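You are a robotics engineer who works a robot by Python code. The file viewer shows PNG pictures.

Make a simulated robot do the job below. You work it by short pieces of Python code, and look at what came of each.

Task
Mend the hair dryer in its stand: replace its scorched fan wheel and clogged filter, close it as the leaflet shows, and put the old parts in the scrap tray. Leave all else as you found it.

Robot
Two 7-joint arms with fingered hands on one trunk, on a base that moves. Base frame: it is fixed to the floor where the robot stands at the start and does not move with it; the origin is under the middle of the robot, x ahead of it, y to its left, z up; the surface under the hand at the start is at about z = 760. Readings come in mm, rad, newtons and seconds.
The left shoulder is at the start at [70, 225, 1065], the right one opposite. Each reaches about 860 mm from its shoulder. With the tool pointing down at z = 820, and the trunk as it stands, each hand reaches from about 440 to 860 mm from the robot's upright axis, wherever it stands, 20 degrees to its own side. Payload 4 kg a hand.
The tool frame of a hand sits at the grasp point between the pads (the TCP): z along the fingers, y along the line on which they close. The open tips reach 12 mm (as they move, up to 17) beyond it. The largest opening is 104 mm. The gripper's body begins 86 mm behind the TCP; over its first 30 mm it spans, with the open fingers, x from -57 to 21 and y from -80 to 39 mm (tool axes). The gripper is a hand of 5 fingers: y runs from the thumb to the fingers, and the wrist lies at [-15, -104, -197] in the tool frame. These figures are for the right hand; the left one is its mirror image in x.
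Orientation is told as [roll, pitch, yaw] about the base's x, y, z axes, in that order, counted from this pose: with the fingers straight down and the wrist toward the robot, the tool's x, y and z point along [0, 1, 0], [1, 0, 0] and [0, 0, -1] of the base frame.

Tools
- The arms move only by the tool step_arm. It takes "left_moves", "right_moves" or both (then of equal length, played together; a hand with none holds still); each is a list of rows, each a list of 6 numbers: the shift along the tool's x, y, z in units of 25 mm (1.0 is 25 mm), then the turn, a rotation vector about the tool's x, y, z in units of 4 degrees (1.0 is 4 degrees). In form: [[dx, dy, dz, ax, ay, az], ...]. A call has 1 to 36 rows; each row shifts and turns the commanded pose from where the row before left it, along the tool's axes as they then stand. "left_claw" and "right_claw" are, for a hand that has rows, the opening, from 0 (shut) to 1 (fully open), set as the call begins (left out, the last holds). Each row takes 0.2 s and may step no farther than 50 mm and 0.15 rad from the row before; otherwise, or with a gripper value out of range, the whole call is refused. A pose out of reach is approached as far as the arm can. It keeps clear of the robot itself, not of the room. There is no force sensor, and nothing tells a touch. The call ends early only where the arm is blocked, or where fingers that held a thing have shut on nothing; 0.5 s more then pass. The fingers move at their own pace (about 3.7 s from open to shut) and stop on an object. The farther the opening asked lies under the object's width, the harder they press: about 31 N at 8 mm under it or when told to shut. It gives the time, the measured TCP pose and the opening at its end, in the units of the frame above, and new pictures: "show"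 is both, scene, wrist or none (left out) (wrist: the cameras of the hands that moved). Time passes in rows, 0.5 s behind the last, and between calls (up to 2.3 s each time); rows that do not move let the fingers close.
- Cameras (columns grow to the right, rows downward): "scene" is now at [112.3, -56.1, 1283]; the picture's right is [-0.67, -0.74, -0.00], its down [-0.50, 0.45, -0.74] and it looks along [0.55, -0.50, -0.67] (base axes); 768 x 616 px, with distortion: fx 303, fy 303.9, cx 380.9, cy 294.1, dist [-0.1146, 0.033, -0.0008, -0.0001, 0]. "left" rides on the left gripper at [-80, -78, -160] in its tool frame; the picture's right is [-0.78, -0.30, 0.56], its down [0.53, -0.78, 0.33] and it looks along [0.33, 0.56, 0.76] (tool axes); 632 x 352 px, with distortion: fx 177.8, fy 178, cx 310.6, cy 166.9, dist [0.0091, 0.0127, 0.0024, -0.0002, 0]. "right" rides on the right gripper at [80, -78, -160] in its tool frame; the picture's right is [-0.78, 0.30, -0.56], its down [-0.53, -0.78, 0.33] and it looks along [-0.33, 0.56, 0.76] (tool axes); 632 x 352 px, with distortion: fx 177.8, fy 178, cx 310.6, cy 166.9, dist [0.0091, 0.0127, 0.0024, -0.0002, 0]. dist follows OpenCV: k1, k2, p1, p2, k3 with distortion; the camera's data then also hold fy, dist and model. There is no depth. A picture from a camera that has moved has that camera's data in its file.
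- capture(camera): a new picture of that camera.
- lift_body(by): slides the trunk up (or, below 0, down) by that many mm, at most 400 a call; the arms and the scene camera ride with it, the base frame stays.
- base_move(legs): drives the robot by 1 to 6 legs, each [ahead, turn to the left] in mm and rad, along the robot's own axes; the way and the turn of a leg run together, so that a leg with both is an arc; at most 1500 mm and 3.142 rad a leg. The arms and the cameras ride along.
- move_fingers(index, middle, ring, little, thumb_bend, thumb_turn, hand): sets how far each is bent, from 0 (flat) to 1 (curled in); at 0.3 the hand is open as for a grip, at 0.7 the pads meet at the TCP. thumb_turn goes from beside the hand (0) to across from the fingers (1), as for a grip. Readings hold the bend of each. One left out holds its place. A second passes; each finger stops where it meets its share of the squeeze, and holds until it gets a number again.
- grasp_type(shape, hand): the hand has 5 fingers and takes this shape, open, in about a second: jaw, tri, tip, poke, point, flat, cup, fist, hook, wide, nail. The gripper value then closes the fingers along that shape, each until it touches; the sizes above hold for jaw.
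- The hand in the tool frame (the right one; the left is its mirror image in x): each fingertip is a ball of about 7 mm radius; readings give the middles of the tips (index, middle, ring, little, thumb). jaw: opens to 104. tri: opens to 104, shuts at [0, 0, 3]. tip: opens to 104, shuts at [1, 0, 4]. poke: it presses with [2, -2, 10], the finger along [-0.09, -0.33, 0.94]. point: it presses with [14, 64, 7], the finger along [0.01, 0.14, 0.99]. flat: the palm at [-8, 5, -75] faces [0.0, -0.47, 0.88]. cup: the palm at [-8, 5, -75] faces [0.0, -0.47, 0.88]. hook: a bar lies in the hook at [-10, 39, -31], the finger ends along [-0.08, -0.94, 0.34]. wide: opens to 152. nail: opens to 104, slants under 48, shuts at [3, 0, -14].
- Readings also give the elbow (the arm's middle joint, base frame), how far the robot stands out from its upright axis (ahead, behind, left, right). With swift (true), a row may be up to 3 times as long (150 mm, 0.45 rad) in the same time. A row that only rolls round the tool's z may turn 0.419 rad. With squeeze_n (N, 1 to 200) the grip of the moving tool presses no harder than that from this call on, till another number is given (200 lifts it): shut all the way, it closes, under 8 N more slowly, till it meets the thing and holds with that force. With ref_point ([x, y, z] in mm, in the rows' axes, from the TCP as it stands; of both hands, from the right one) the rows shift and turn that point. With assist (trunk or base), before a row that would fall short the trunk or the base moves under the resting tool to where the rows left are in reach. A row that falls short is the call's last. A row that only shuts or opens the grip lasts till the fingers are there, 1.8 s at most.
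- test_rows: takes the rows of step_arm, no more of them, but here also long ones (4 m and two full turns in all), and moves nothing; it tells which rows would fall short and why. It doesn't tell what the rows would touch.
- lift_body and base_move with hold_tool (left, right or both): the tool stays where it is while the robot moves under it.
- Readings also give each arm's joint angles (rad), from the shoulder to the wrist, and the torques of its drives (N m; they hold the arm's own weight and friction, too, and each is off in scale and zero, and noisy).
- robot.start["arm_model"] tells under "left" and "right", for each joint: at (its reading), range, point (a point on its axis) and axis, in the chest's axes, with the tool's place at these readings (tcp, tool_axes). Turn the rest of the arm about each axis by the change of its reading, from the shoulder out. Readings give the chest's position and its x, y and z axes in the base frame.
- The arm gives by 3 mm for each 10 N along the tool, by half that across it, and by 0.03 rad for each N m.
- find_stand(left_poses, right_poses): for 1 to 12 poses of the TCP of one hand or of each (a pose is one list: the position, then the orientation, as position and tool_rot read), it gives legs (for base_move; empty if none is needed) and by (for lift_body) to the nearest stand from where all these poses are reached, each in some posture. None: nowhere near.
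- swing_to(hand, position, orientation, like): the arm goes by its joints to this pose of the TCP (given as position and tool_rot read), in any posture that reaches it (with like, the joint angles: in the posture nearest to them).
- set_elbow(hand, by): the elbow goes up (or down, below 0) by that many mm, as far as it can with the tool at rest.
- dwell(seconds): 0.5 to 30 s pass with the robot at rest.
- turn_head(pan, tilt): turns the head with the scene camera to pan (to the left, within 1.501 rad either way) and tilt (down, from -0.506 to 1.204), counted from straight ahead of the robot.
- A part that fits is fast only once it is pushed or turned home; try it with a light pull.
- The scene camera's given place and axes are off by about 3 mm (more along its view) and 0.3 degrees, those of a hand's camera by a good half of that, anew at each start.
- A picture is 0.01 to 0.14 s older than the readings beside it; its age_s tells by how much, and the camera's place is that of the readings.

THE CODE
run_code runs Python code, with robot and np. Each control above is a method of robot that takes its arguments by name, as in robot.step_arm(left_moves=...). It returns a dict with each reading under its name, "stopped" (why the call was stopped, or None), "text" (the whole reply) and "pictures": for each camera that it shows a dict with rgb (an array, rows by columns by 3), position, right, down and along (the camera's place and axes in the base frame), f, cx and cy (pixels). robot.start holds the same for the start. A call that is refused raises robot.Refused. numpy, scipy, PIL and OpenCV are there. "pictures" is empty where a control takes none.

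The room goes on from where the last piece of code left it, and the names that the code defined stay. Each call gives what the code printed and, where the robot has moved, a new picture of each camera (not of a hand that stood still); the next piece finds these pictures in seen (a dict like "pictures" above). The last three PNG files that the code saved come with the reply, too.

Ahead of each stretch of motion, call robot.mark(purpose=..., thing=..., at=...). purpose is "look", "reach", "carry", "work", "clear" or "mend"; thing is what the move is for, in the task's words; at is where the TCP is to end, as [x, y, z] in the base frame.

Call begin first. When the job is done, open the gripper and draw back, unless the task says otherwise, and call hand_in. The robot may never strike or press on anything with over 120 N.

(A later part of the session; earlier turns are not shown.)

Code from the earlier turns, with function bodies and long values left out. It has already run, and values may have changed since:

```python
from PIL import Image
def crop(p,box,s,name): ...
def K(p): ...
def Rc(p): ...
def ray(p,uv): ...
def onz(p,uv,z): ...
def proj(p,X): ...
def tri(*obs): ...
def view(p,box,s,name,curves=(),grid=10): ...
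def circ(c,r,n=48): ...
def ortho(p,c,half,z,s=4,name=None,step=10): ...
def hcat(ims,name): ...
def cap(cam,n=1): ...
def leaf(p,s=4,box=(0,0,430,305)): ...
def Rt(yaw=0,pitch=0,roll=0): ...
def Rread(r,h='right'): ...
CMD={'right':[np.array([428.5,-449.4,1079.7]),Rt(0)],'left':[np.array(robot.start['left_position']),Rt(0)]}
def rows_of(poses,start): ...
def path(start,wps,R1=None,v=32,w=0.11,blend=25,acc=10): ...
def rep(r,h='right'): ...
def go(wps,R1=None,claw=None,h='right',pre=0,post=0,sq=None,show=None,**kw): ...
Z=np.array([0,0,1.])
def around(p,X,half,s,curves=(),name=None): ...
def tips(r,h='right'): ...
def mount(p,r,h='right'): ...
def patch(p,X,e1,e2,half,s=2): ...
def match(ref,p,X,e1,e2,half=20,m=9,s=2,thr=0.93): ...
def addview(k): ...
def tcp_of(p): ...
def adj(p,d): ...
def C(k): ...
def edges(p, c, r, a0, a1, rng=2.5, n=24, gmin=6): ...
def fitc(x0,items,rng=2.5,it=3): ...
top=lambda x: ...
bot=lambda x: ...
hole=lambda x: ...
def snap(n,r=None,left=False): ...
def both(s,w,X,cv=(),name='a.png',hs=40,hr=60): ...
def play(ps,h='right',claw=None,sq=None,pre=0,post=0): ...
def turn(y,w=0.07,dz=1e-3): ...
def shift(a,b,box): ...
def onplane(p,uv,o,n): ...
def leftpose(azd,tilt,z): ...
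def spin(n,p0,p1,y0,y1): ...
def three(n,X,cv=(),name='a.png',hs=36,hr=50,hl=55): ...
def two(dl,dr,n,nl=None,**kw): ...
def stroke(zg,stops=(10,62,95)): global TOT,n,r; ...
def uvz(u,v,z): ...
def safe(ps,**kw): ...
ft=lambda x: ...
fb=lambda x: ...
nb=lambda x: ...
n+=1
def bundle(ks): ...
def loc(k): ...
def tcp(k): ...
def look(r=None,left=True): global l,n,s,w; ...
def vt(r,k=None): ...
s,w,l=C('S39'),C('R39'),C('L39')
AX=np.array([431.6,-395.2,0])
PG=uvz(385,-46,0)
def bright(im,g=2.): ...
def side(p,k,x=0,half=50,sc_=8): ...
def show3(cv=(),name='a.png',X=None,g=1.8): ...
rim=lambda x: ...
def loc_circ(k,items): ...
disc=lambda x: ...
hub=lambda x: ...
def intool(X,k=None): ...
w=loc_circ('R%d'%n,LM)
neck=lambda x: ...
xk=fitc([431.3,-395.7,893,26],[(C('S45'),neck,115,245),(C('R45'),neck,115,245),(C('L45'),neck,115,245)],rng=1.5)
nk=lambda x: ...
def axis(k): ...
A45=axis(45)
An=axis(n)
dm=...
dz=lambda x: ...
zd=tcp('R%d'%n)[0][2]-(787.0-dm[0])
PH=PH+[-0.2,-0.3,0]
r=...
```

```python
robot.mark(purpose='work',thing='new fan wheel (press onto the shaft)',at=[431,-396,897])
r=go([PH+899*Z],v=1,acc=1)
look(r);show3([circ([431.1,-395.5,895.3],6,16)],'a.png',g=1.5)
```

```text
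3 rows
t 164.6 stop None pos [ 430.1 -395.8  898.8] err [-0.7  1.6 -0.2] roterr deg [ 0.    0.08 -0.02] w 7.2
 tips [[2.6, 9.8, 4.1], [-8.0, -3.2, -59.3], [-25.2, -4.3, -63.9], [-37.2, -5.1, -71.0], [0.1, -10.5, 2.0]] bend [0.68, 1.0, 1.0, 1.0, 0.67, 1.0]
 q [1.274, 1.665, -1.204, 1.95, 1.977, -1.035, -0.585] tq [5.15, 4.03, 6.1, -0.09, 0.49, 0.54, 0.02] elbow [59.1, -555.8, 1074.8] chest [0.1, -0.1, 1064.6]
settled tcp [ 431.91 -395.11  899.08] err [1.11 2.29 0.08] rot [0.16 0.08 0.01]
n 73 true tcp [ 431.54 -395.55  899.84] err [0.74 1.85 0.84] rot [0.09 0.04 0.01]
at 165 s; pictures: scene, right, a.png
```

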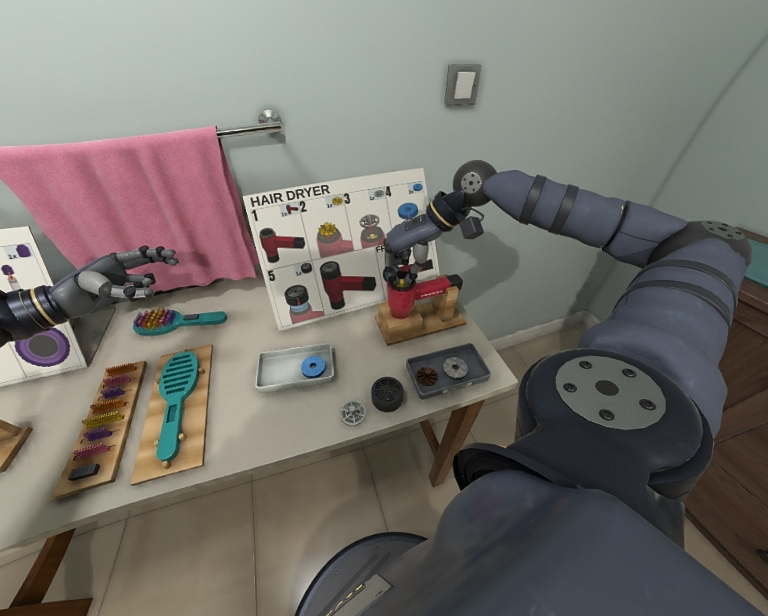

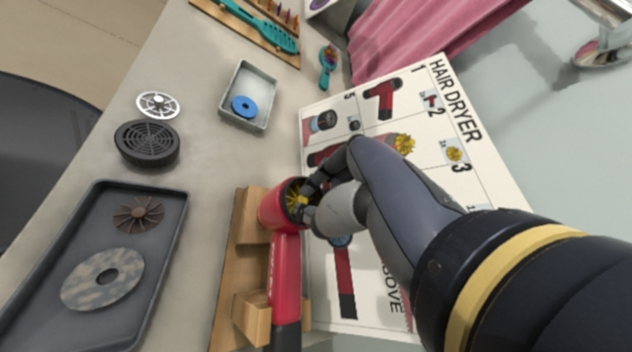

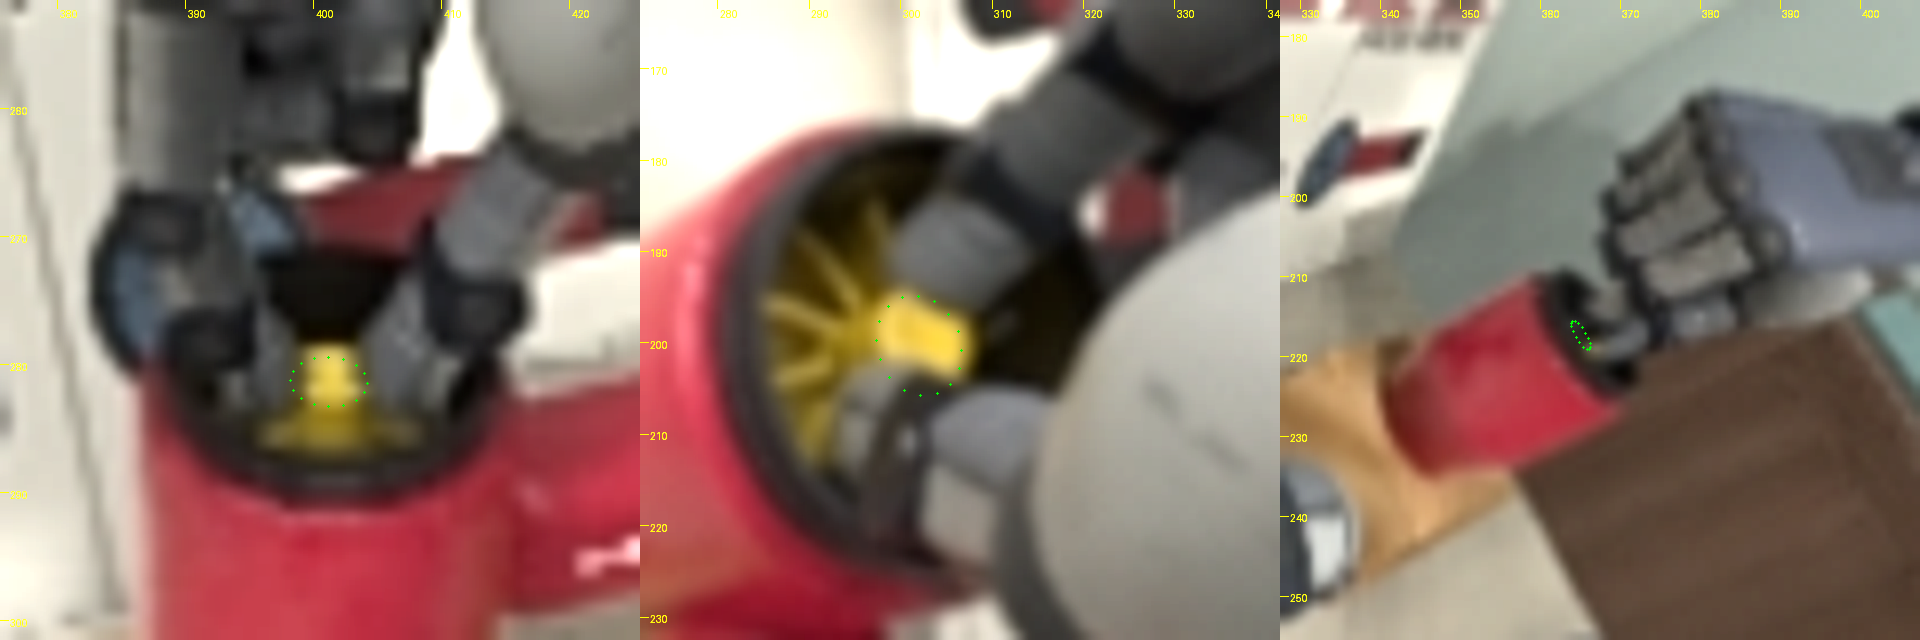

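```python
r=go([PH+891.5*Z],v=1.5,acc=1.5,post=1)
look(r);show3([circ([431.1,-395.5,895.3],6,16)],'a.png',g=1.5);print(vt(r)[[0,4]])
```

```text
6 rows
t 165.9 stop None pos [ 430.2 -397.1  896. ] err [-0.6  0.3  4.5] roterr deg [ 0.04 -0.13 -0.08] w 7.5
 tips [[2.6, 9.8, 4.1], [-8.0, -3.2, -59.3], [-25.2, -4.3, -63.9], [-37.2, -5.1, -71.0], [-0.3, -10.3, 2.1]] bend [0.68, 1.0, 1.0, 1.0, 0.67, 1.0]
 q [1.265, 1.667, -1.211, 1.948, 1.979, -1.019, -0.593] tq [1.99, 3.61, 3.31, 0.67, 0.18, -0.61, 0.0] elbow [55.4, -554.5, 1073.9] chest [-0.4, 0.4, 1064.7]
settled tcp [ 432.25 -396.18  896.71] err [1.45 1.22 5.21] rot [ 0.1  -0.23 -0.05]
n 74 true tcp [ 432.24 -396.3   896.68] err [1.44 1.1  5.18] rot [ 0.12 -0.25 -0.07]
[[ 437.46 -387.43  892.97]
 [ 425.23 -403.72  894.18]]
at 166 s; pictures: scene, right, a.png
```

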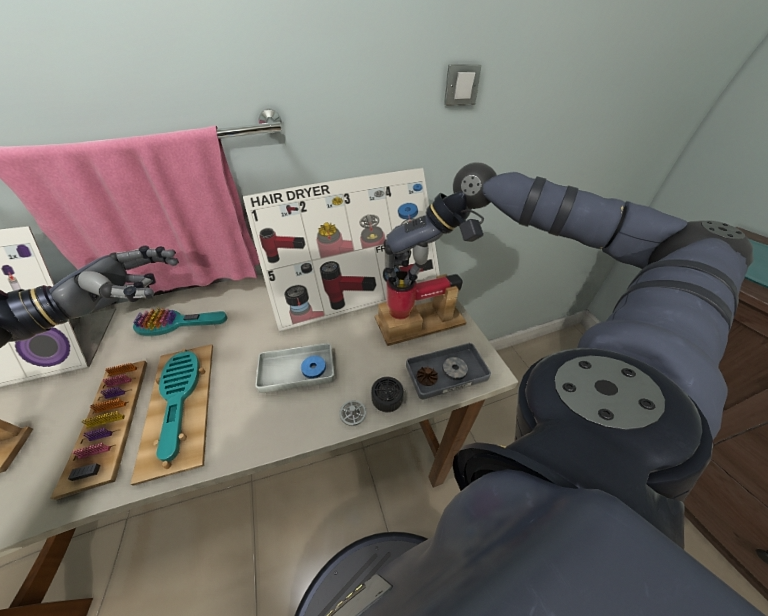

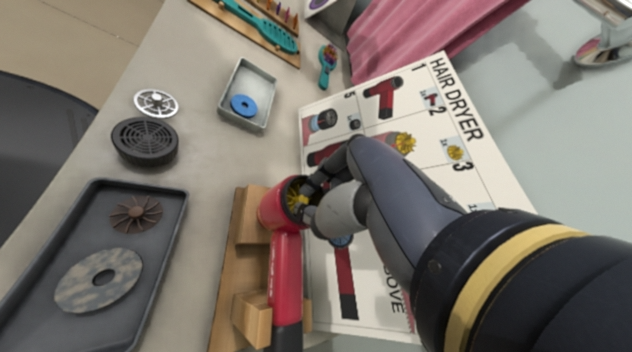

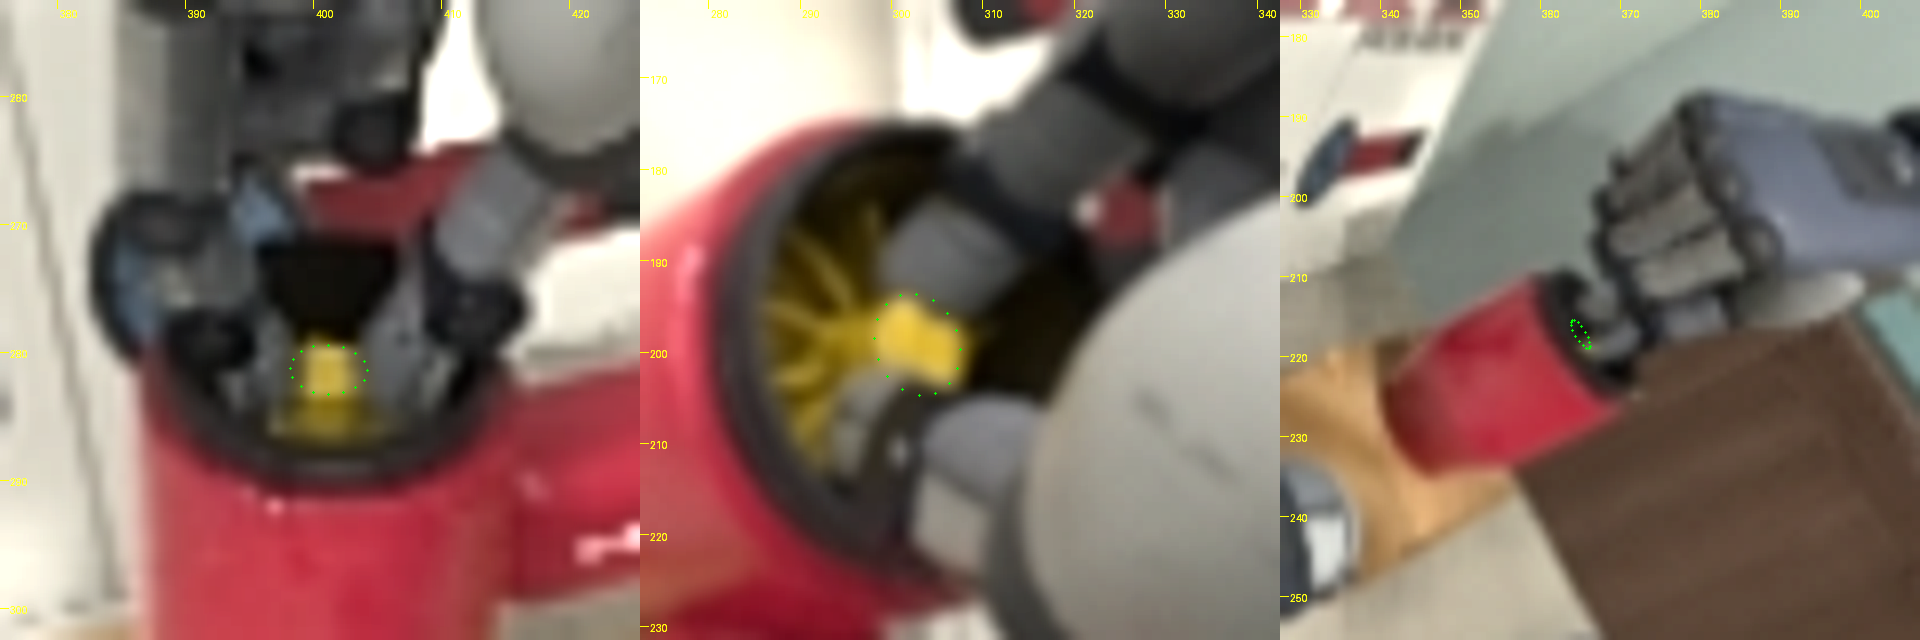

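```python
r=go([PH+889*Z],v=1.3,acc=1.3,post=1)
look(r)
r=go([PH+896.5*Z],v=2.5,acc=2.5,claw=0.,sq=1.5,post=2)
look(r);show3([circ([431.1,-395.5,895.3],6,16)],'a.png',g=1.5)
r=go([PH+900*Z],v=1,acc=1)
look(r);show3([circ([431.1,-395.5,895.3],6,16)],'b.png',g=1.5);print(vt(r)[[0,4]])
```

```text
3 rows
t 166.6 stop None pos [ 430.4 -397.   896. ] err [-0.4  0.4  7. ] roterr deg [-0.04 -0.21 -0.09] w 7.5
 tips [[2.6, 9.8, 4.1], [-8.0, -3.2, -59.3], [-25.2, -4.3, -63.9], [-37.2, -5.1, -71.0], [-0.3, -10.3, 2.1]] bend [0.68, 1.0, 1.0, 1.0, 0.67, 1.0]
 q [1.264, 1.667, -1.21, 1.948, 1.976, -1.018, -0.592] tq [1.33, 1.98, 2.0, 1.28, 0.15, -0.76, 0.0] elbow [62.3, -554.5, 1073.8] chest [-1.0, 0.5, 1063.8]
settled tcp [ 432.42 -396.06  896.63] err [1.62 1.34 7.63] rot [ 0.05 -0.29 -0.11]
n 75 true tcp [ 432.34 -396.18  896.62] err [1.54 1.22 7.62] rot [ 0.08 -0.31 -0.14]
5 rows
t 168.1 stop None pos [ 430.1 -396.2  896.6] err [-0.7  1.2  0.1] roterr deg [ 0.   -0.   -0.02] w 8.7
 tips [[1.0, 11.0, 4.0], [-7.8, -3.9, -52.5], [-25.3, -6.3, -60.1], [-37.3, -6.8, -65.9], [0.6, -11.7, 2.8]] bend [0.66, 0.96, 0.98, 0.99, 0.67, 1.0]
 q [1.265, 1.665, -1.204, 1.95, 1.977, -1.028, -0.586] tq [4.44, 4.02, 5.52, 0.3, 0.31, 0.04, 0.07] elbow [62.3, -554.5, 1073.8] chest [0.1, -0.4, 1064.7]
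settled tcp [ 431.99 -396.49  897.92] err [1.19 0.91 1.42] rot [0.15 0.01 0.13]
n 76 true tcp [ 432.15 -395.81  897.39] err [1.35 1.59 0.89] rot [0.12 0.05 0.12]
4 rows
t 169.2 stop None pos [ 431.2 -397.4  897.8] err [ 0.4  0.  -2.2] roterr deg [ 0.13  0.12 -0.07] w 7.0
 tips [[1.0, 11.0, 4.0], [-9.0, -4.2, -50.6], [-25.1, -5.9, -58.0], [-36.5, -6.4, -65.8], [-0.8, -12.8, 3.6]] bend [0.66, 0.95, 0.97, 0.98, 0.67, 1.0]
 q [1.267, 1.665, -1.199, 1.948, 1.979, -1.037, -0.585] tq [7.08, 3.8, 7.12, -0.54, 0.54, 0.64, 0.04] elbow [62.3, -554.5, 1073.8] chest [0.3, -0.6, 1064.6]
settled tcp [ 433.14 -395.92  898.73] err [ 2.34  1.48 -1.27] rot [0.16 0.11 0.01]
n 77 true tcp [ 431.79 -396.2   899.38] err [ 0.99  1.2  -0.62] rot [0.08 0.13 0.02]
[[ 438.95 -387.61  895.76]
 [ 423.4  -405.72  895.34]]
at 169 s; pictures: scene, right, a.png, b.png
```

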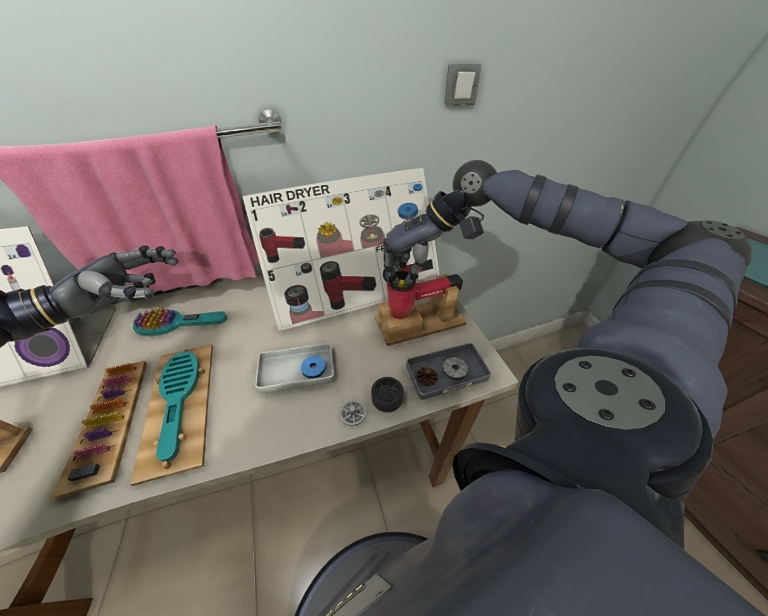

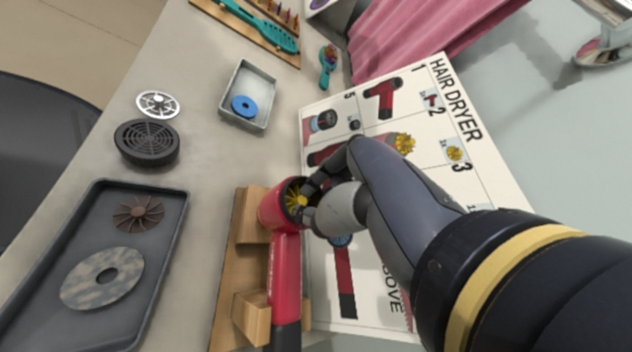

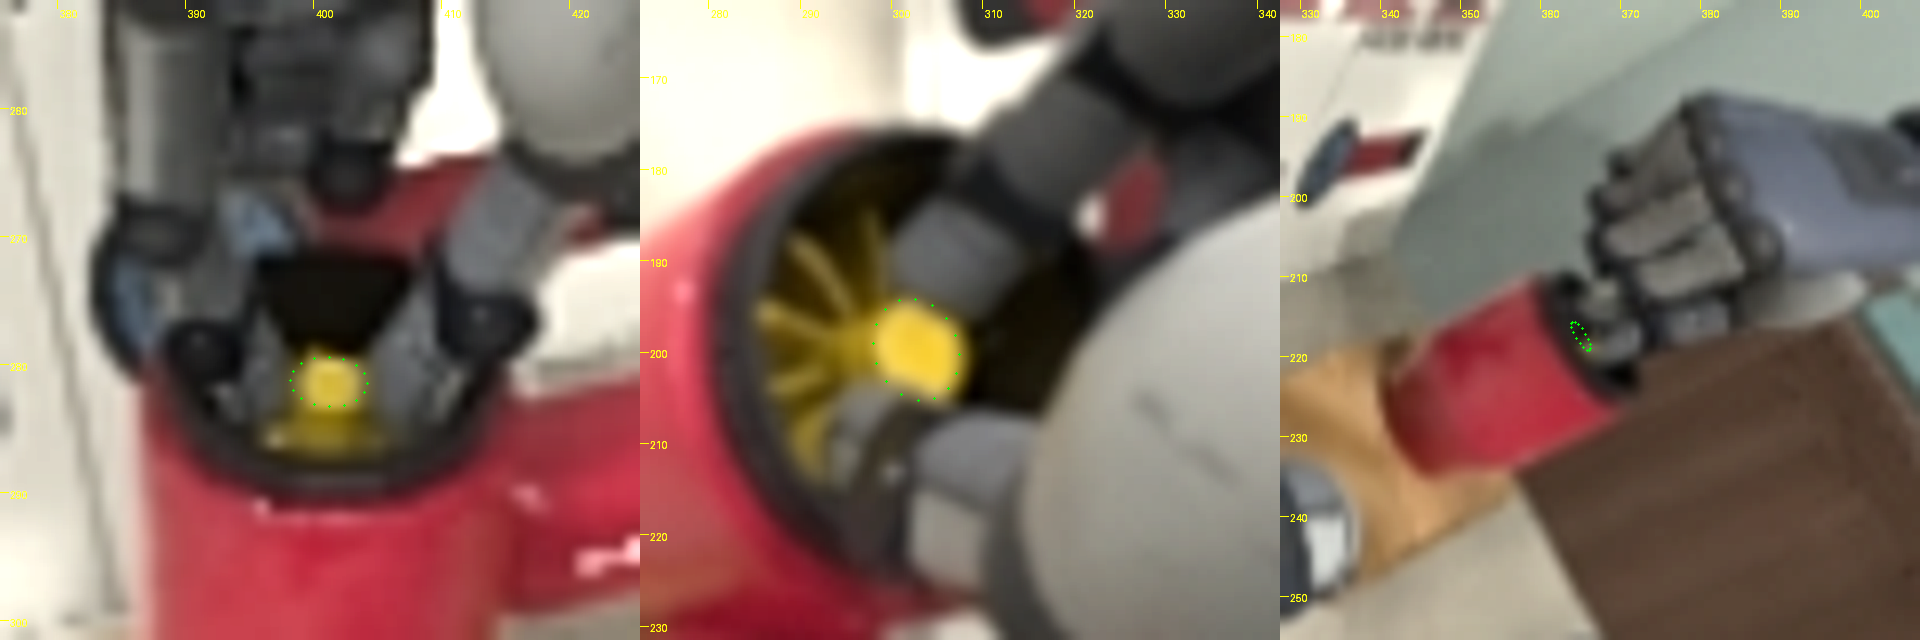

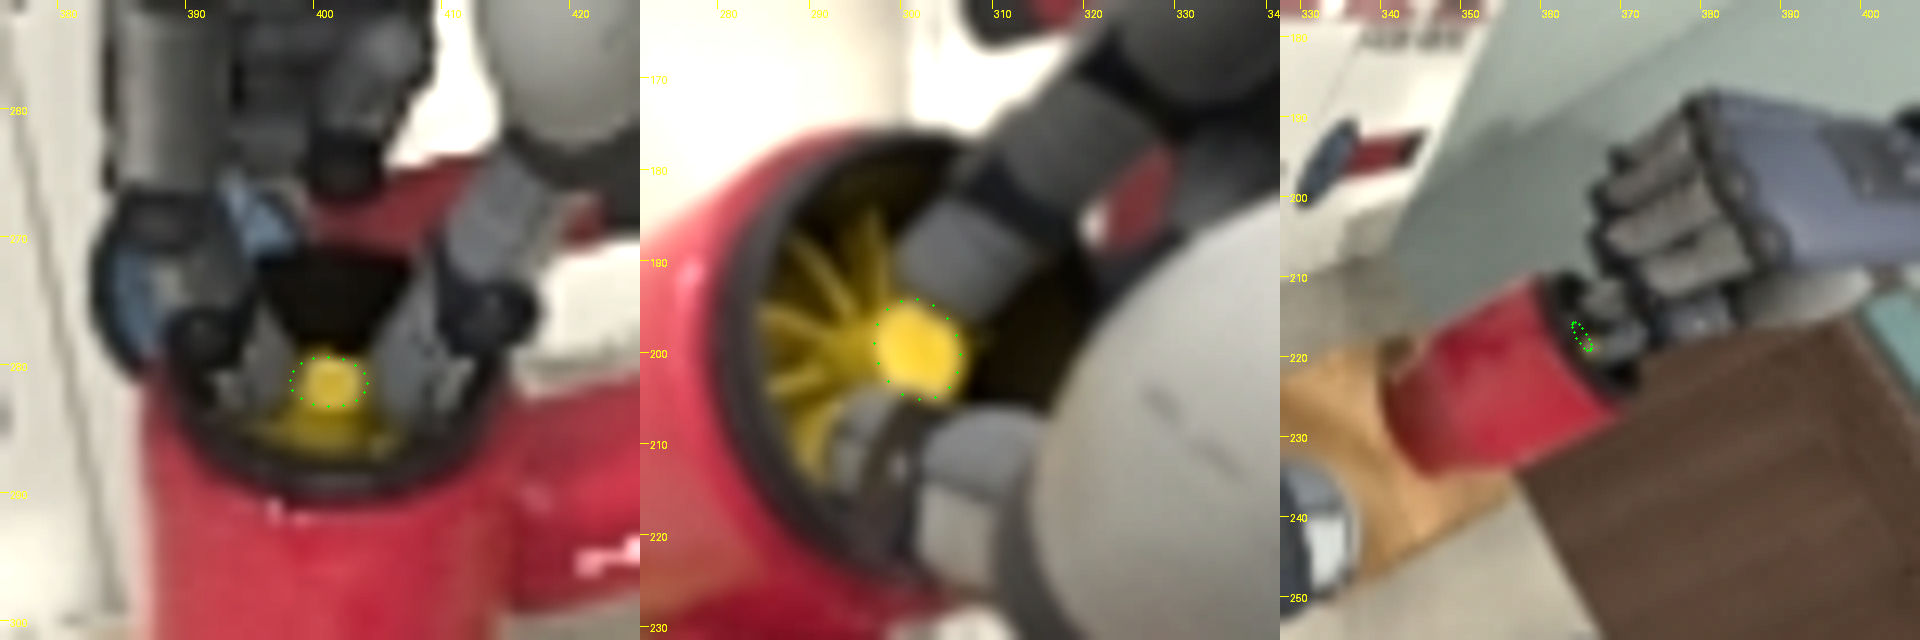

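```python
robot.mark(purpose='clear',thing='new fan wheel',at=[431,-396,922])
r=go([PH+922*Z],v=6,acc=2,claw=0.15,pre=4)
look(r)
xh2=fitc([431.1,-395.5,895.3,6],[(s,top,0,345),(w,top,0,345)],rng=1.5);fitc([431.1,-395.5,895.3,6],[(C('S45'),top,0,345),(C('R45'),top,0,345)],rng=1.5);axis(n)
show3([circ([431.1,-395.5,895.3],6,16)],'a.png',g=1.5)
gd=lambda x:((x[0],x[1],763.0),23.8)
g1=fitc(PG[:2],[(s,gd,0,345),(w,gd,0,345),(C('R65'),gd,-90,90)]);print(PG)
```

```text
10 rows
t 172.3 stop None pos [ 430.6 -395.7  922.5] err [-0.2  1.7  0.5] roterr deg [ 0.08  0.16 -0.02] w 19.5
 tips [[1.5, 15.4, 3.5], [-9.7, -3.9, -46.7], [-24.3, -7.4, -56.2], [-36.3, -7.4, -61.6], [-0.2, -15.5, 2.9]] bend [0.64, 0.93, 0.95, 0.96, 0.63, 1.0]
 q [1.295, 1.658, -1.15, 1.939, 1.988, -1.105, -0.557] tq [6.29, 3.03, 6.52, -0.71, 0.37, 0.57, 0.03] elbow [65.4, -554.3, 1075.7] chest [-0.0, -0.5, 1064.6]
settled tcp [ 430.96 -395.15  924.27] err [0.16 2.25 2.27] rot [0.16 0.13 0.04]
n 78 true tcp [ 430.8  -396.3   922.69] err [-0.    1.1   0.69] rot [0.1  0.15 0.02]
fit [ 431.18 -395.64  895.71    5.88] [(24, 0.05, 0.23), (24, -0.06, 0.29)]
fit [ 431.91 -395.97  894.78    6.26] [(24, -0.08, 0.24), (24, 0.01, 0.36)]
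fit [ 430.79 -395.74] [(24, -0.02, 0.19)]
fit [ 431.08 -395.72] [(22, -0.04, 0.34)]
fit [ 339.08 -185.95] [(19, -0.81, 0.5), (19, 0.13, 0.09)]
[ 339.17 -187.74    0.  ]
at 172 s; pictures: scene, right, a.png
```

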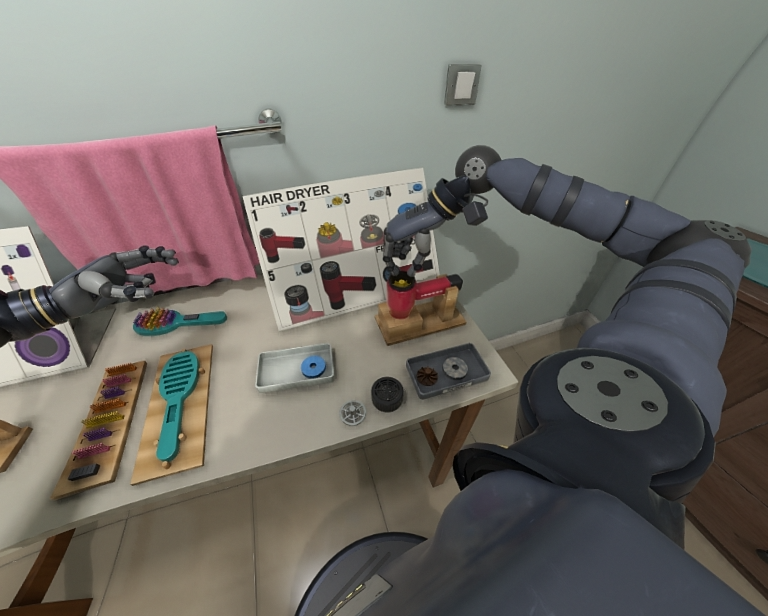

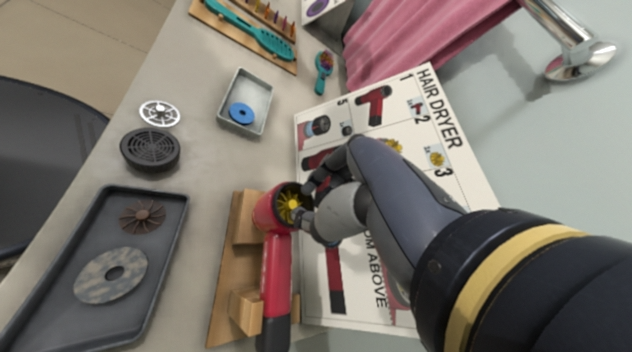

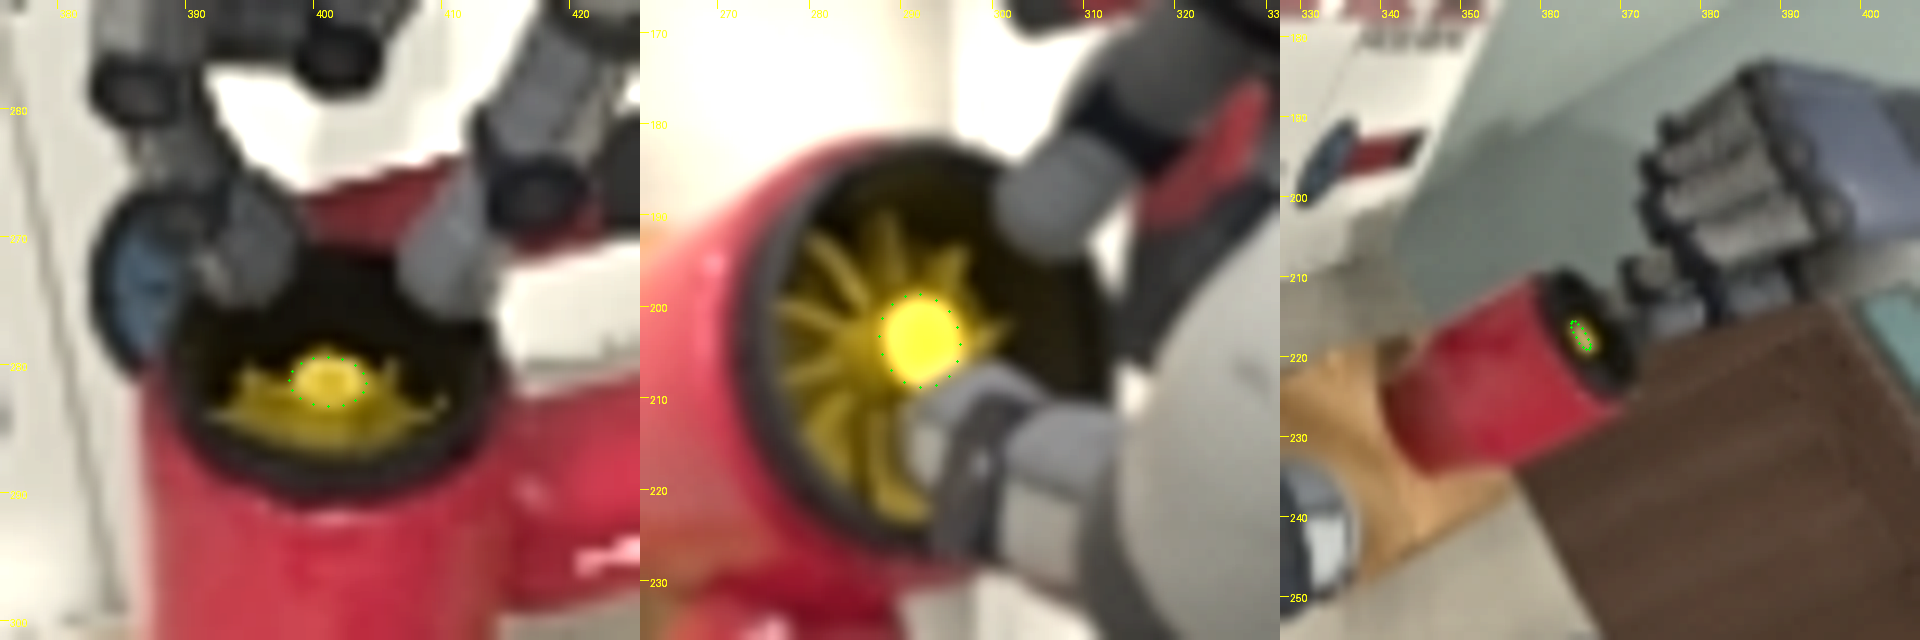

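```python
robot.mark(purpose='reach',thing='guard over the fan wheel',at=[float(PG[0]),float(PG[1]),775])
r=safe(path(CMD['right'],[PH+938*Z,uvz(425,-180,930),uvz(392,-125,822),PG+812*Z,PG+793*Z],Rt(64),blend=40,v=32,acc=8),claw=0.25,sq=12)
look(r)
gd=lambda x:((x[0],x[1],762.5),23.8)
g1=fitc(PG[:2],[(w,gd,-30,230)]);g2=fitc(PG[:2],[(s,gd,90,270)]);print(intool([*g1,762.5]),vt(r)[[0,4]].mean(0))
both(s,w,PG+770*Z,[circ(*gd(g1)),circ([*g1,775.7],5.2,16),vt(r)],hs=30,hr=40)
```

```text
14 rows
t 175.5 stop None pos [ 338.4 -186.5  793.4] err [-0.77  1.24  0.4 ] roterr deg [-0.13  0.13  0.11] w 25.9
 tips [[-0.7, 20.6, 4.5], [-9.7, -3.9, -46.7], [-24.3, -7.4, -56.2], [-36.3, -7.4, -61.6], [0.4, -20.8, 2.8]] bend [0.6, 0.93, 0.95, 0.96, 0.6, 1.0]
 q [1.107, 1.393, -1.405, 2.45, 1.337, -0.806, -0.072] tq [6.08, 4.48, 4.9, 2.29, -0.08, 0.79, 0.05] elbow [143.0, -545.4, 1034.2] chest [0.5, -0.0, 1066.0]
settled tcp [ 339.46 -185.47  793.25] err [0.29 2.27 0.25] rot [-0.05  0.23  0.04]
R79 few 0
n 79 true tcp [ 339.46 -185.47  793.25] err [0.29 2.27 0.25] rot [-0.05  0.23  0.04]
fit [ 339.86 -190.43] [(18, -0.22, 0.59)]
fit [ 337.68 -186.41] [(23, 0.02, 0.3)]
[-2.63 -4.21 30.75] [ 339.54 -185.63  789.6 ]
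at 176 s; pictures: scene, right, a.png
```

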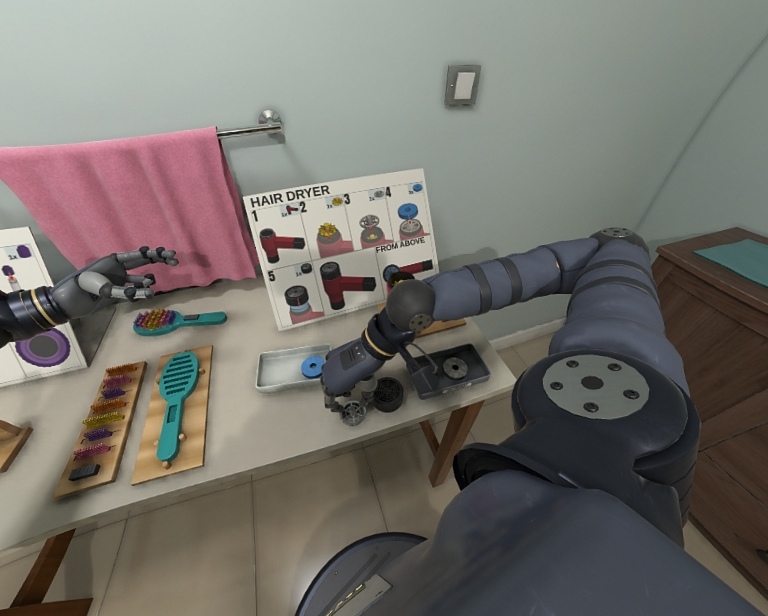

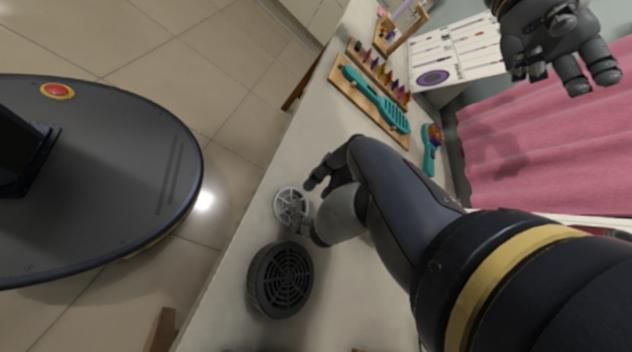

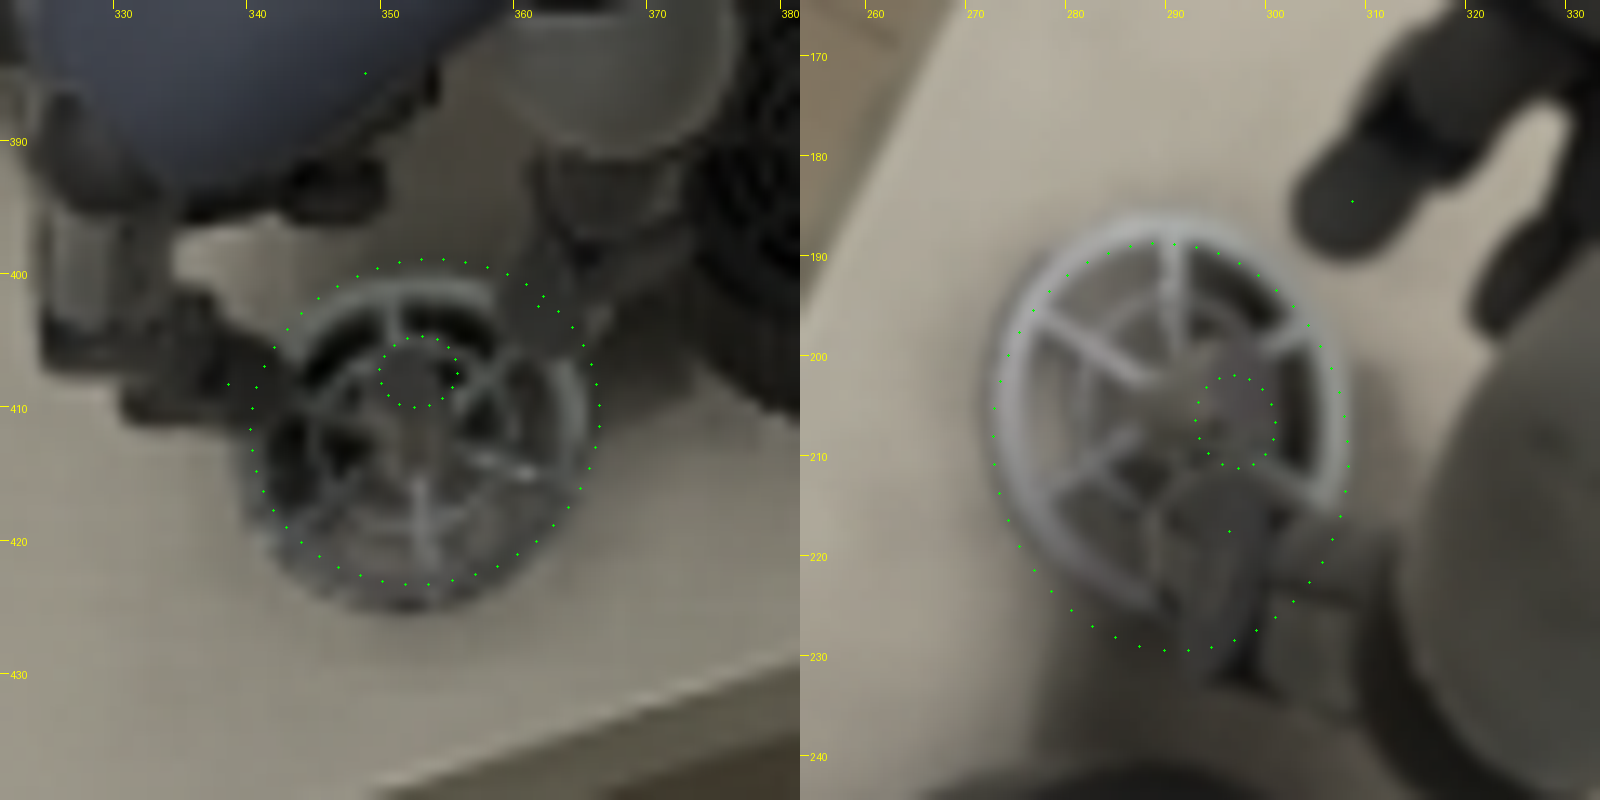

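```python
import inspect
G=np.array([338.8,-186.2,762.5])
both(s,w,G+8*Z,[circ(G,23.7,40),circ(G+13.2*Z,5.25,12)],'a.png',45,60)
Image.fromarray(s['rgb']).save('b.png')
print(intool(G+13.2*Z))
```

```text
[ 0.22 -0.9  17.55]
at 176 s; pictures: a.png, b.png
```

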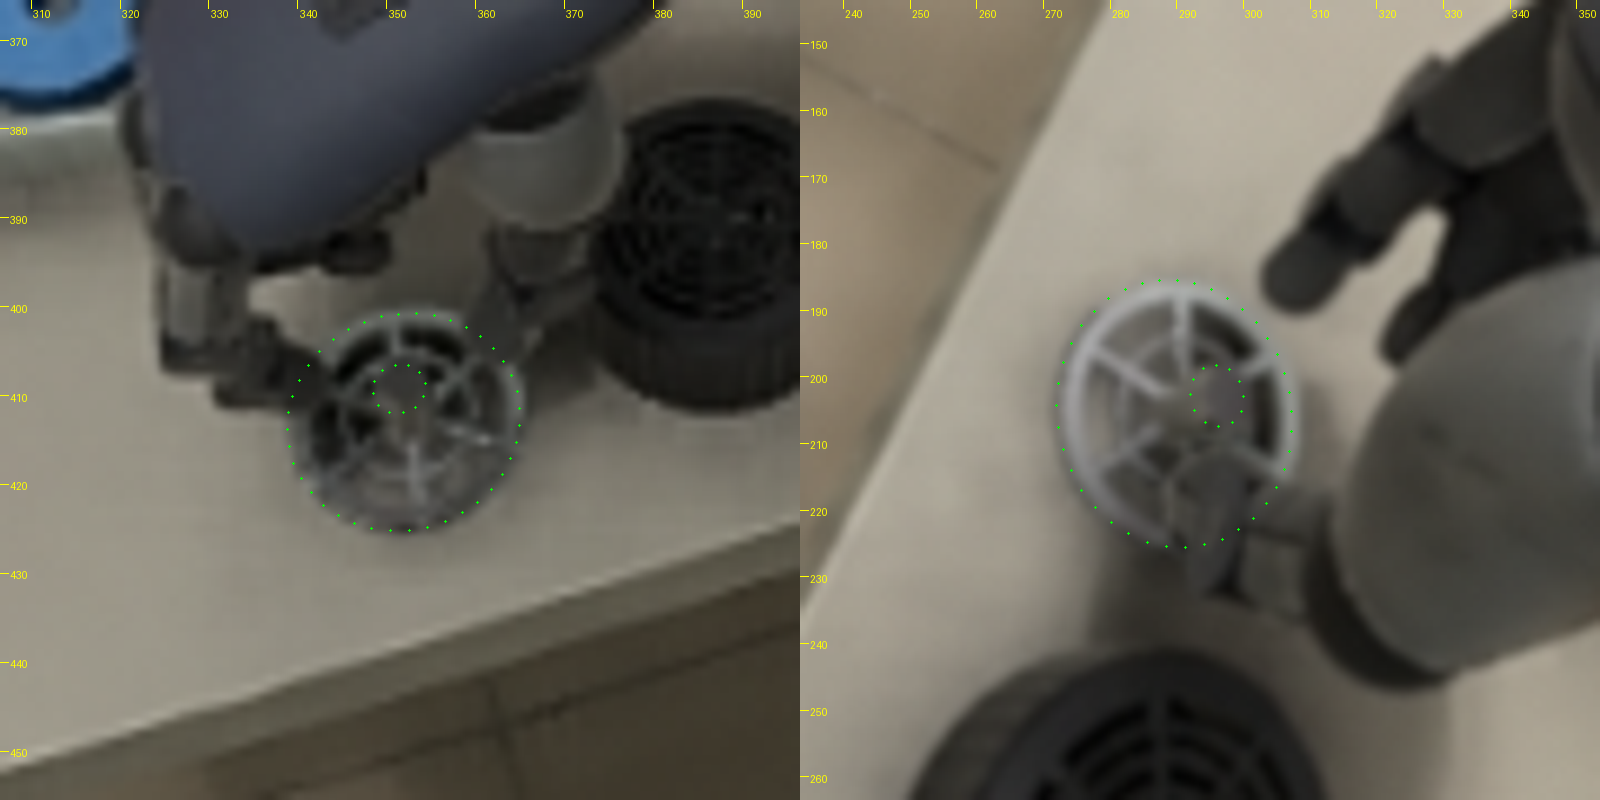

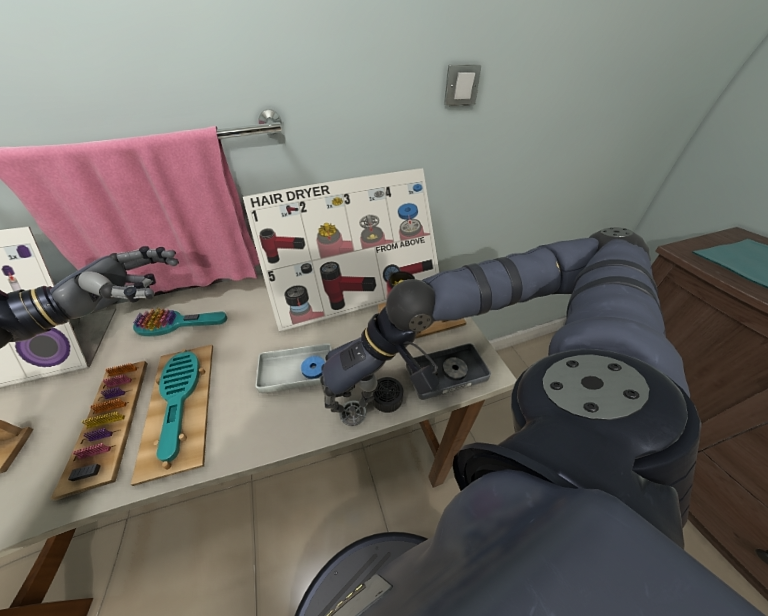

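```python
robot.mark(purpose='reach',thing='fan guard',at=list(map(float,PG+773.6*Z)))
r=go([PG+773.6*Z],v=8,acc=4)
r=go(None,claw=0,sq=12,post=1)
look(r,False)
print(vt(r))
both(s,w,G+8*Z,[circ(G,23.7,40),circ(G+13.2*Z,5.25,12)],'a.png',45,60)
```

```text
4 rows
t 176.6 stop None pos [ 337.7 -187.4  776. ] err [-1.47  0.34  2.4 ] roterr deg [-0.08  0.1   0.11] w 26.2
 tips [[-0.7, 20.6, 4.5], [-9.7, -3.9, -46.7], [-24.3, -7.4, -56.2], [-36.3, -7.4, -61.6], [0.4, -20.8, 2.8]] bend [0.6, 0.93, 0.95, 0.96, 0.6, 1.0]
 q [1.065, 1.386, -1.429, 2.429, 1.285, -0.764, -0.075] tq [4.59, 4.88, 3.4, 1.86, -0.02, 0.18, -0.04] elbow [141.1, -546.3, 1029.1] chest [0.2, 0.3, 1066.1]
1 rows
t 178.1 stop None pos [ 338.1 -187.2  774.8] err [-1.07  0.54  1.2 ] roterr deg [-0.13  0.25  0.17] w 8.6
 tips [[2.2, 10.1, 4.4], [-9.2, -4.0, -51.7], [-25.6, -6.9, -60.7], [-35.6, -7.3, -65.3], [0.1, -12.5, 2.0]] bend [0.68, 0.96, 0.98, 0.99, 0.66, 1.0]
 q [1.061, 1.381, -1.431, 2.428, 1.278, -0.768, -0.07] tq [6.83, 4.08, 4.93, 2.17, 0.01, 0.69, 0.02] elbow [142.0, -544.4, 1026.5] chest [0.6, -0.0, 1066.0]
settled tcp [ 339.06 -185.54  774.72] err [-0.1   2.2   1.12] rot [-0.01  0.15  0.05]
R80 few 0
n 80 true tcp [ 339.06 -185.54  774.72] err [-0.1   2.2   1.12] rot [-0.01  0.15  0.05]
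[[ 341.49 -175.49  770.31]
 [ 345.72 -193.15  826.4 ]
 [ 359.22 -202.94  835.37]
 [ 368.05 -207.67  839.94]
 [ 333.5  -196.73  772.73]]
at 178 s; pictures: scene, right, a.png
```

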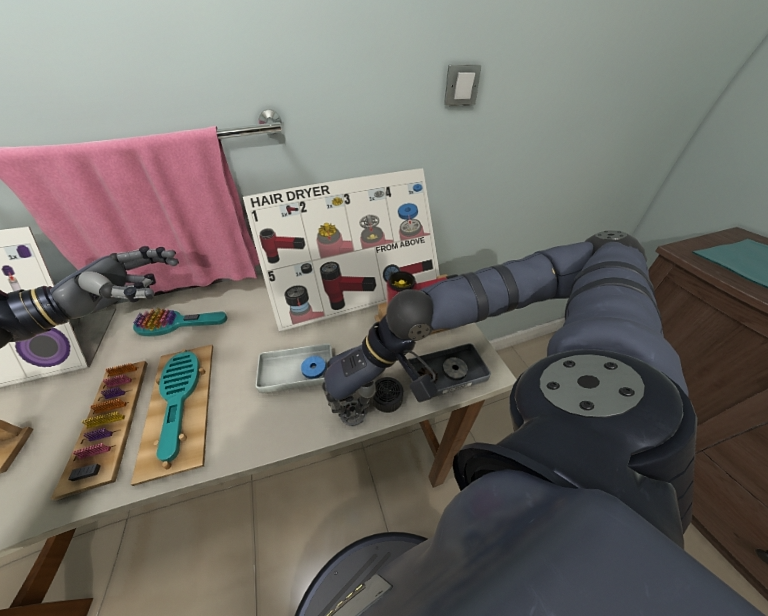

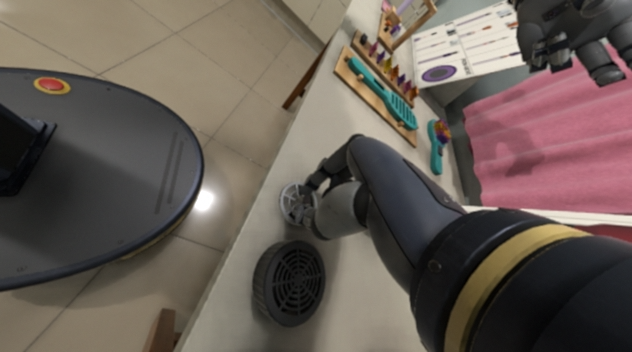

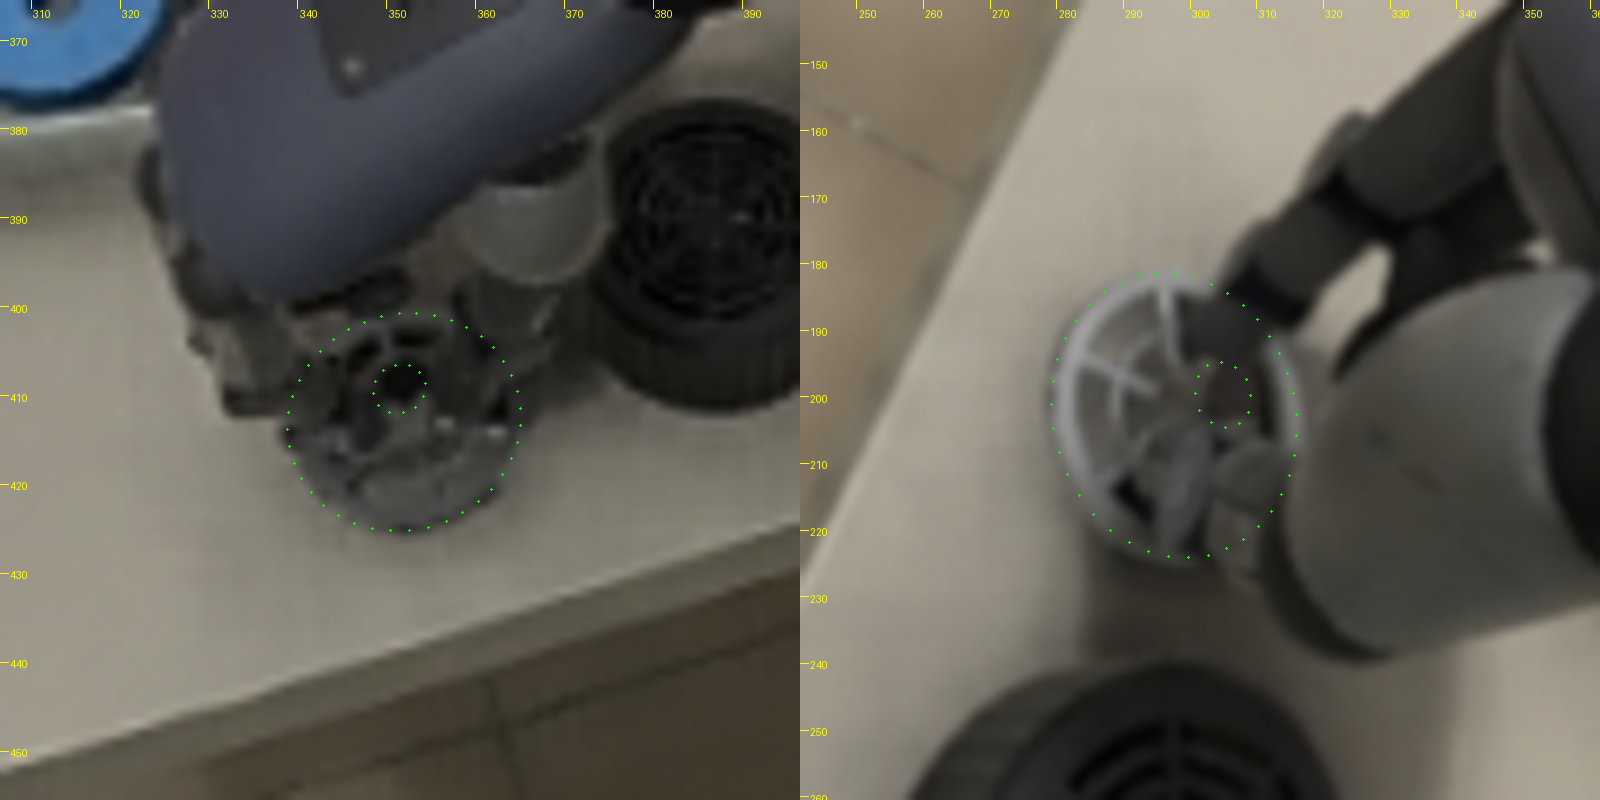

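```python
Gt=intool(G);print(Gt)
T=np.array([430.7,-396.8,924.])
robot.mark(purpose='carry',thing='fan guard',at=[430.7,-396.8,913.])
ps=path(CMD['right'],[PG+812*Z,uvz(392,-125,822),uvz(425,-185,935),T+16*Z,T],Rt(45),v=32,w=0.11,blend=25,acc=8)
for p,R in ps: print(p)
r=safe(ps)
look(r)
o,R=tcp('R%d'%n);Gc=o+R@Gt;print(Gc)
show3([circ(Gc,23.7,40),circ(np.array([431,-395.7,901.5]),24.3,40)],'a.png')
```

```text
[-0.08 -0.7  12.22]
[ 339.17 -187.74  781.31]
[ 339.07 -188.04  796.72]
[ 334.75 -202.1   812.9 ]
[ 325.82 -231.17  817.73]
[ 318.27 -259.62  825.81]
[ 317.75 -279.63  848.74]
[ 319.6  -295.5   875.13]
[ 321.45 -311.38  901.51]
[ 326.13 -328.19  926.62]
[ 347.99 -346.3   936.13]
[ 374.3  -362.36  937.36]
[ 400.61 -378.43  938.59]
[ 420.33 -390.47  938.76]
[ 430.7  -396.8   931.71]
[ 430.7 -396.8  924. ]
15 rows
t 181.5 stop None pos [ 429.8 -396.6  923.9] err [-0.9  0.2 -0.1] roterr deg [ 0.32 -0.08  0.44] w 8.5
 tips [[2.2, 10.1, 4.4], [-9.4, -2.3, -58.5], [-25.4, -3.6, -65.2], [-37.4, -5.9, -70.3], [1.0, -12.2, 1.8]] bend [0.67, 1.0, 1.0, 1.0, 0.66, 1.0]
 q [1.276, 1.632, -1.11, 1.929, 1.963, -1.15, -0.531] tq [6.19, 4.31, 6.57, -0.28, 0.22, 0.64, 0.03] elbow [68.1, -553.7, 1072.3] chest [0.5, -0.2, 1065.5]
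settled tcp [ 432.14 -395.58  924.2 ] err [1.44 1.22 0.2 ] rot [ 0.42 -0.    0.37]
n 81 true tcp [ 432.47 -395.94  925.07] err [1.77 0.86 1.07] rot [0.4  0.01 0.37]
[ 432.04 -396.4   912.85]
at 182 s; pictures: scene, right, a.png
```

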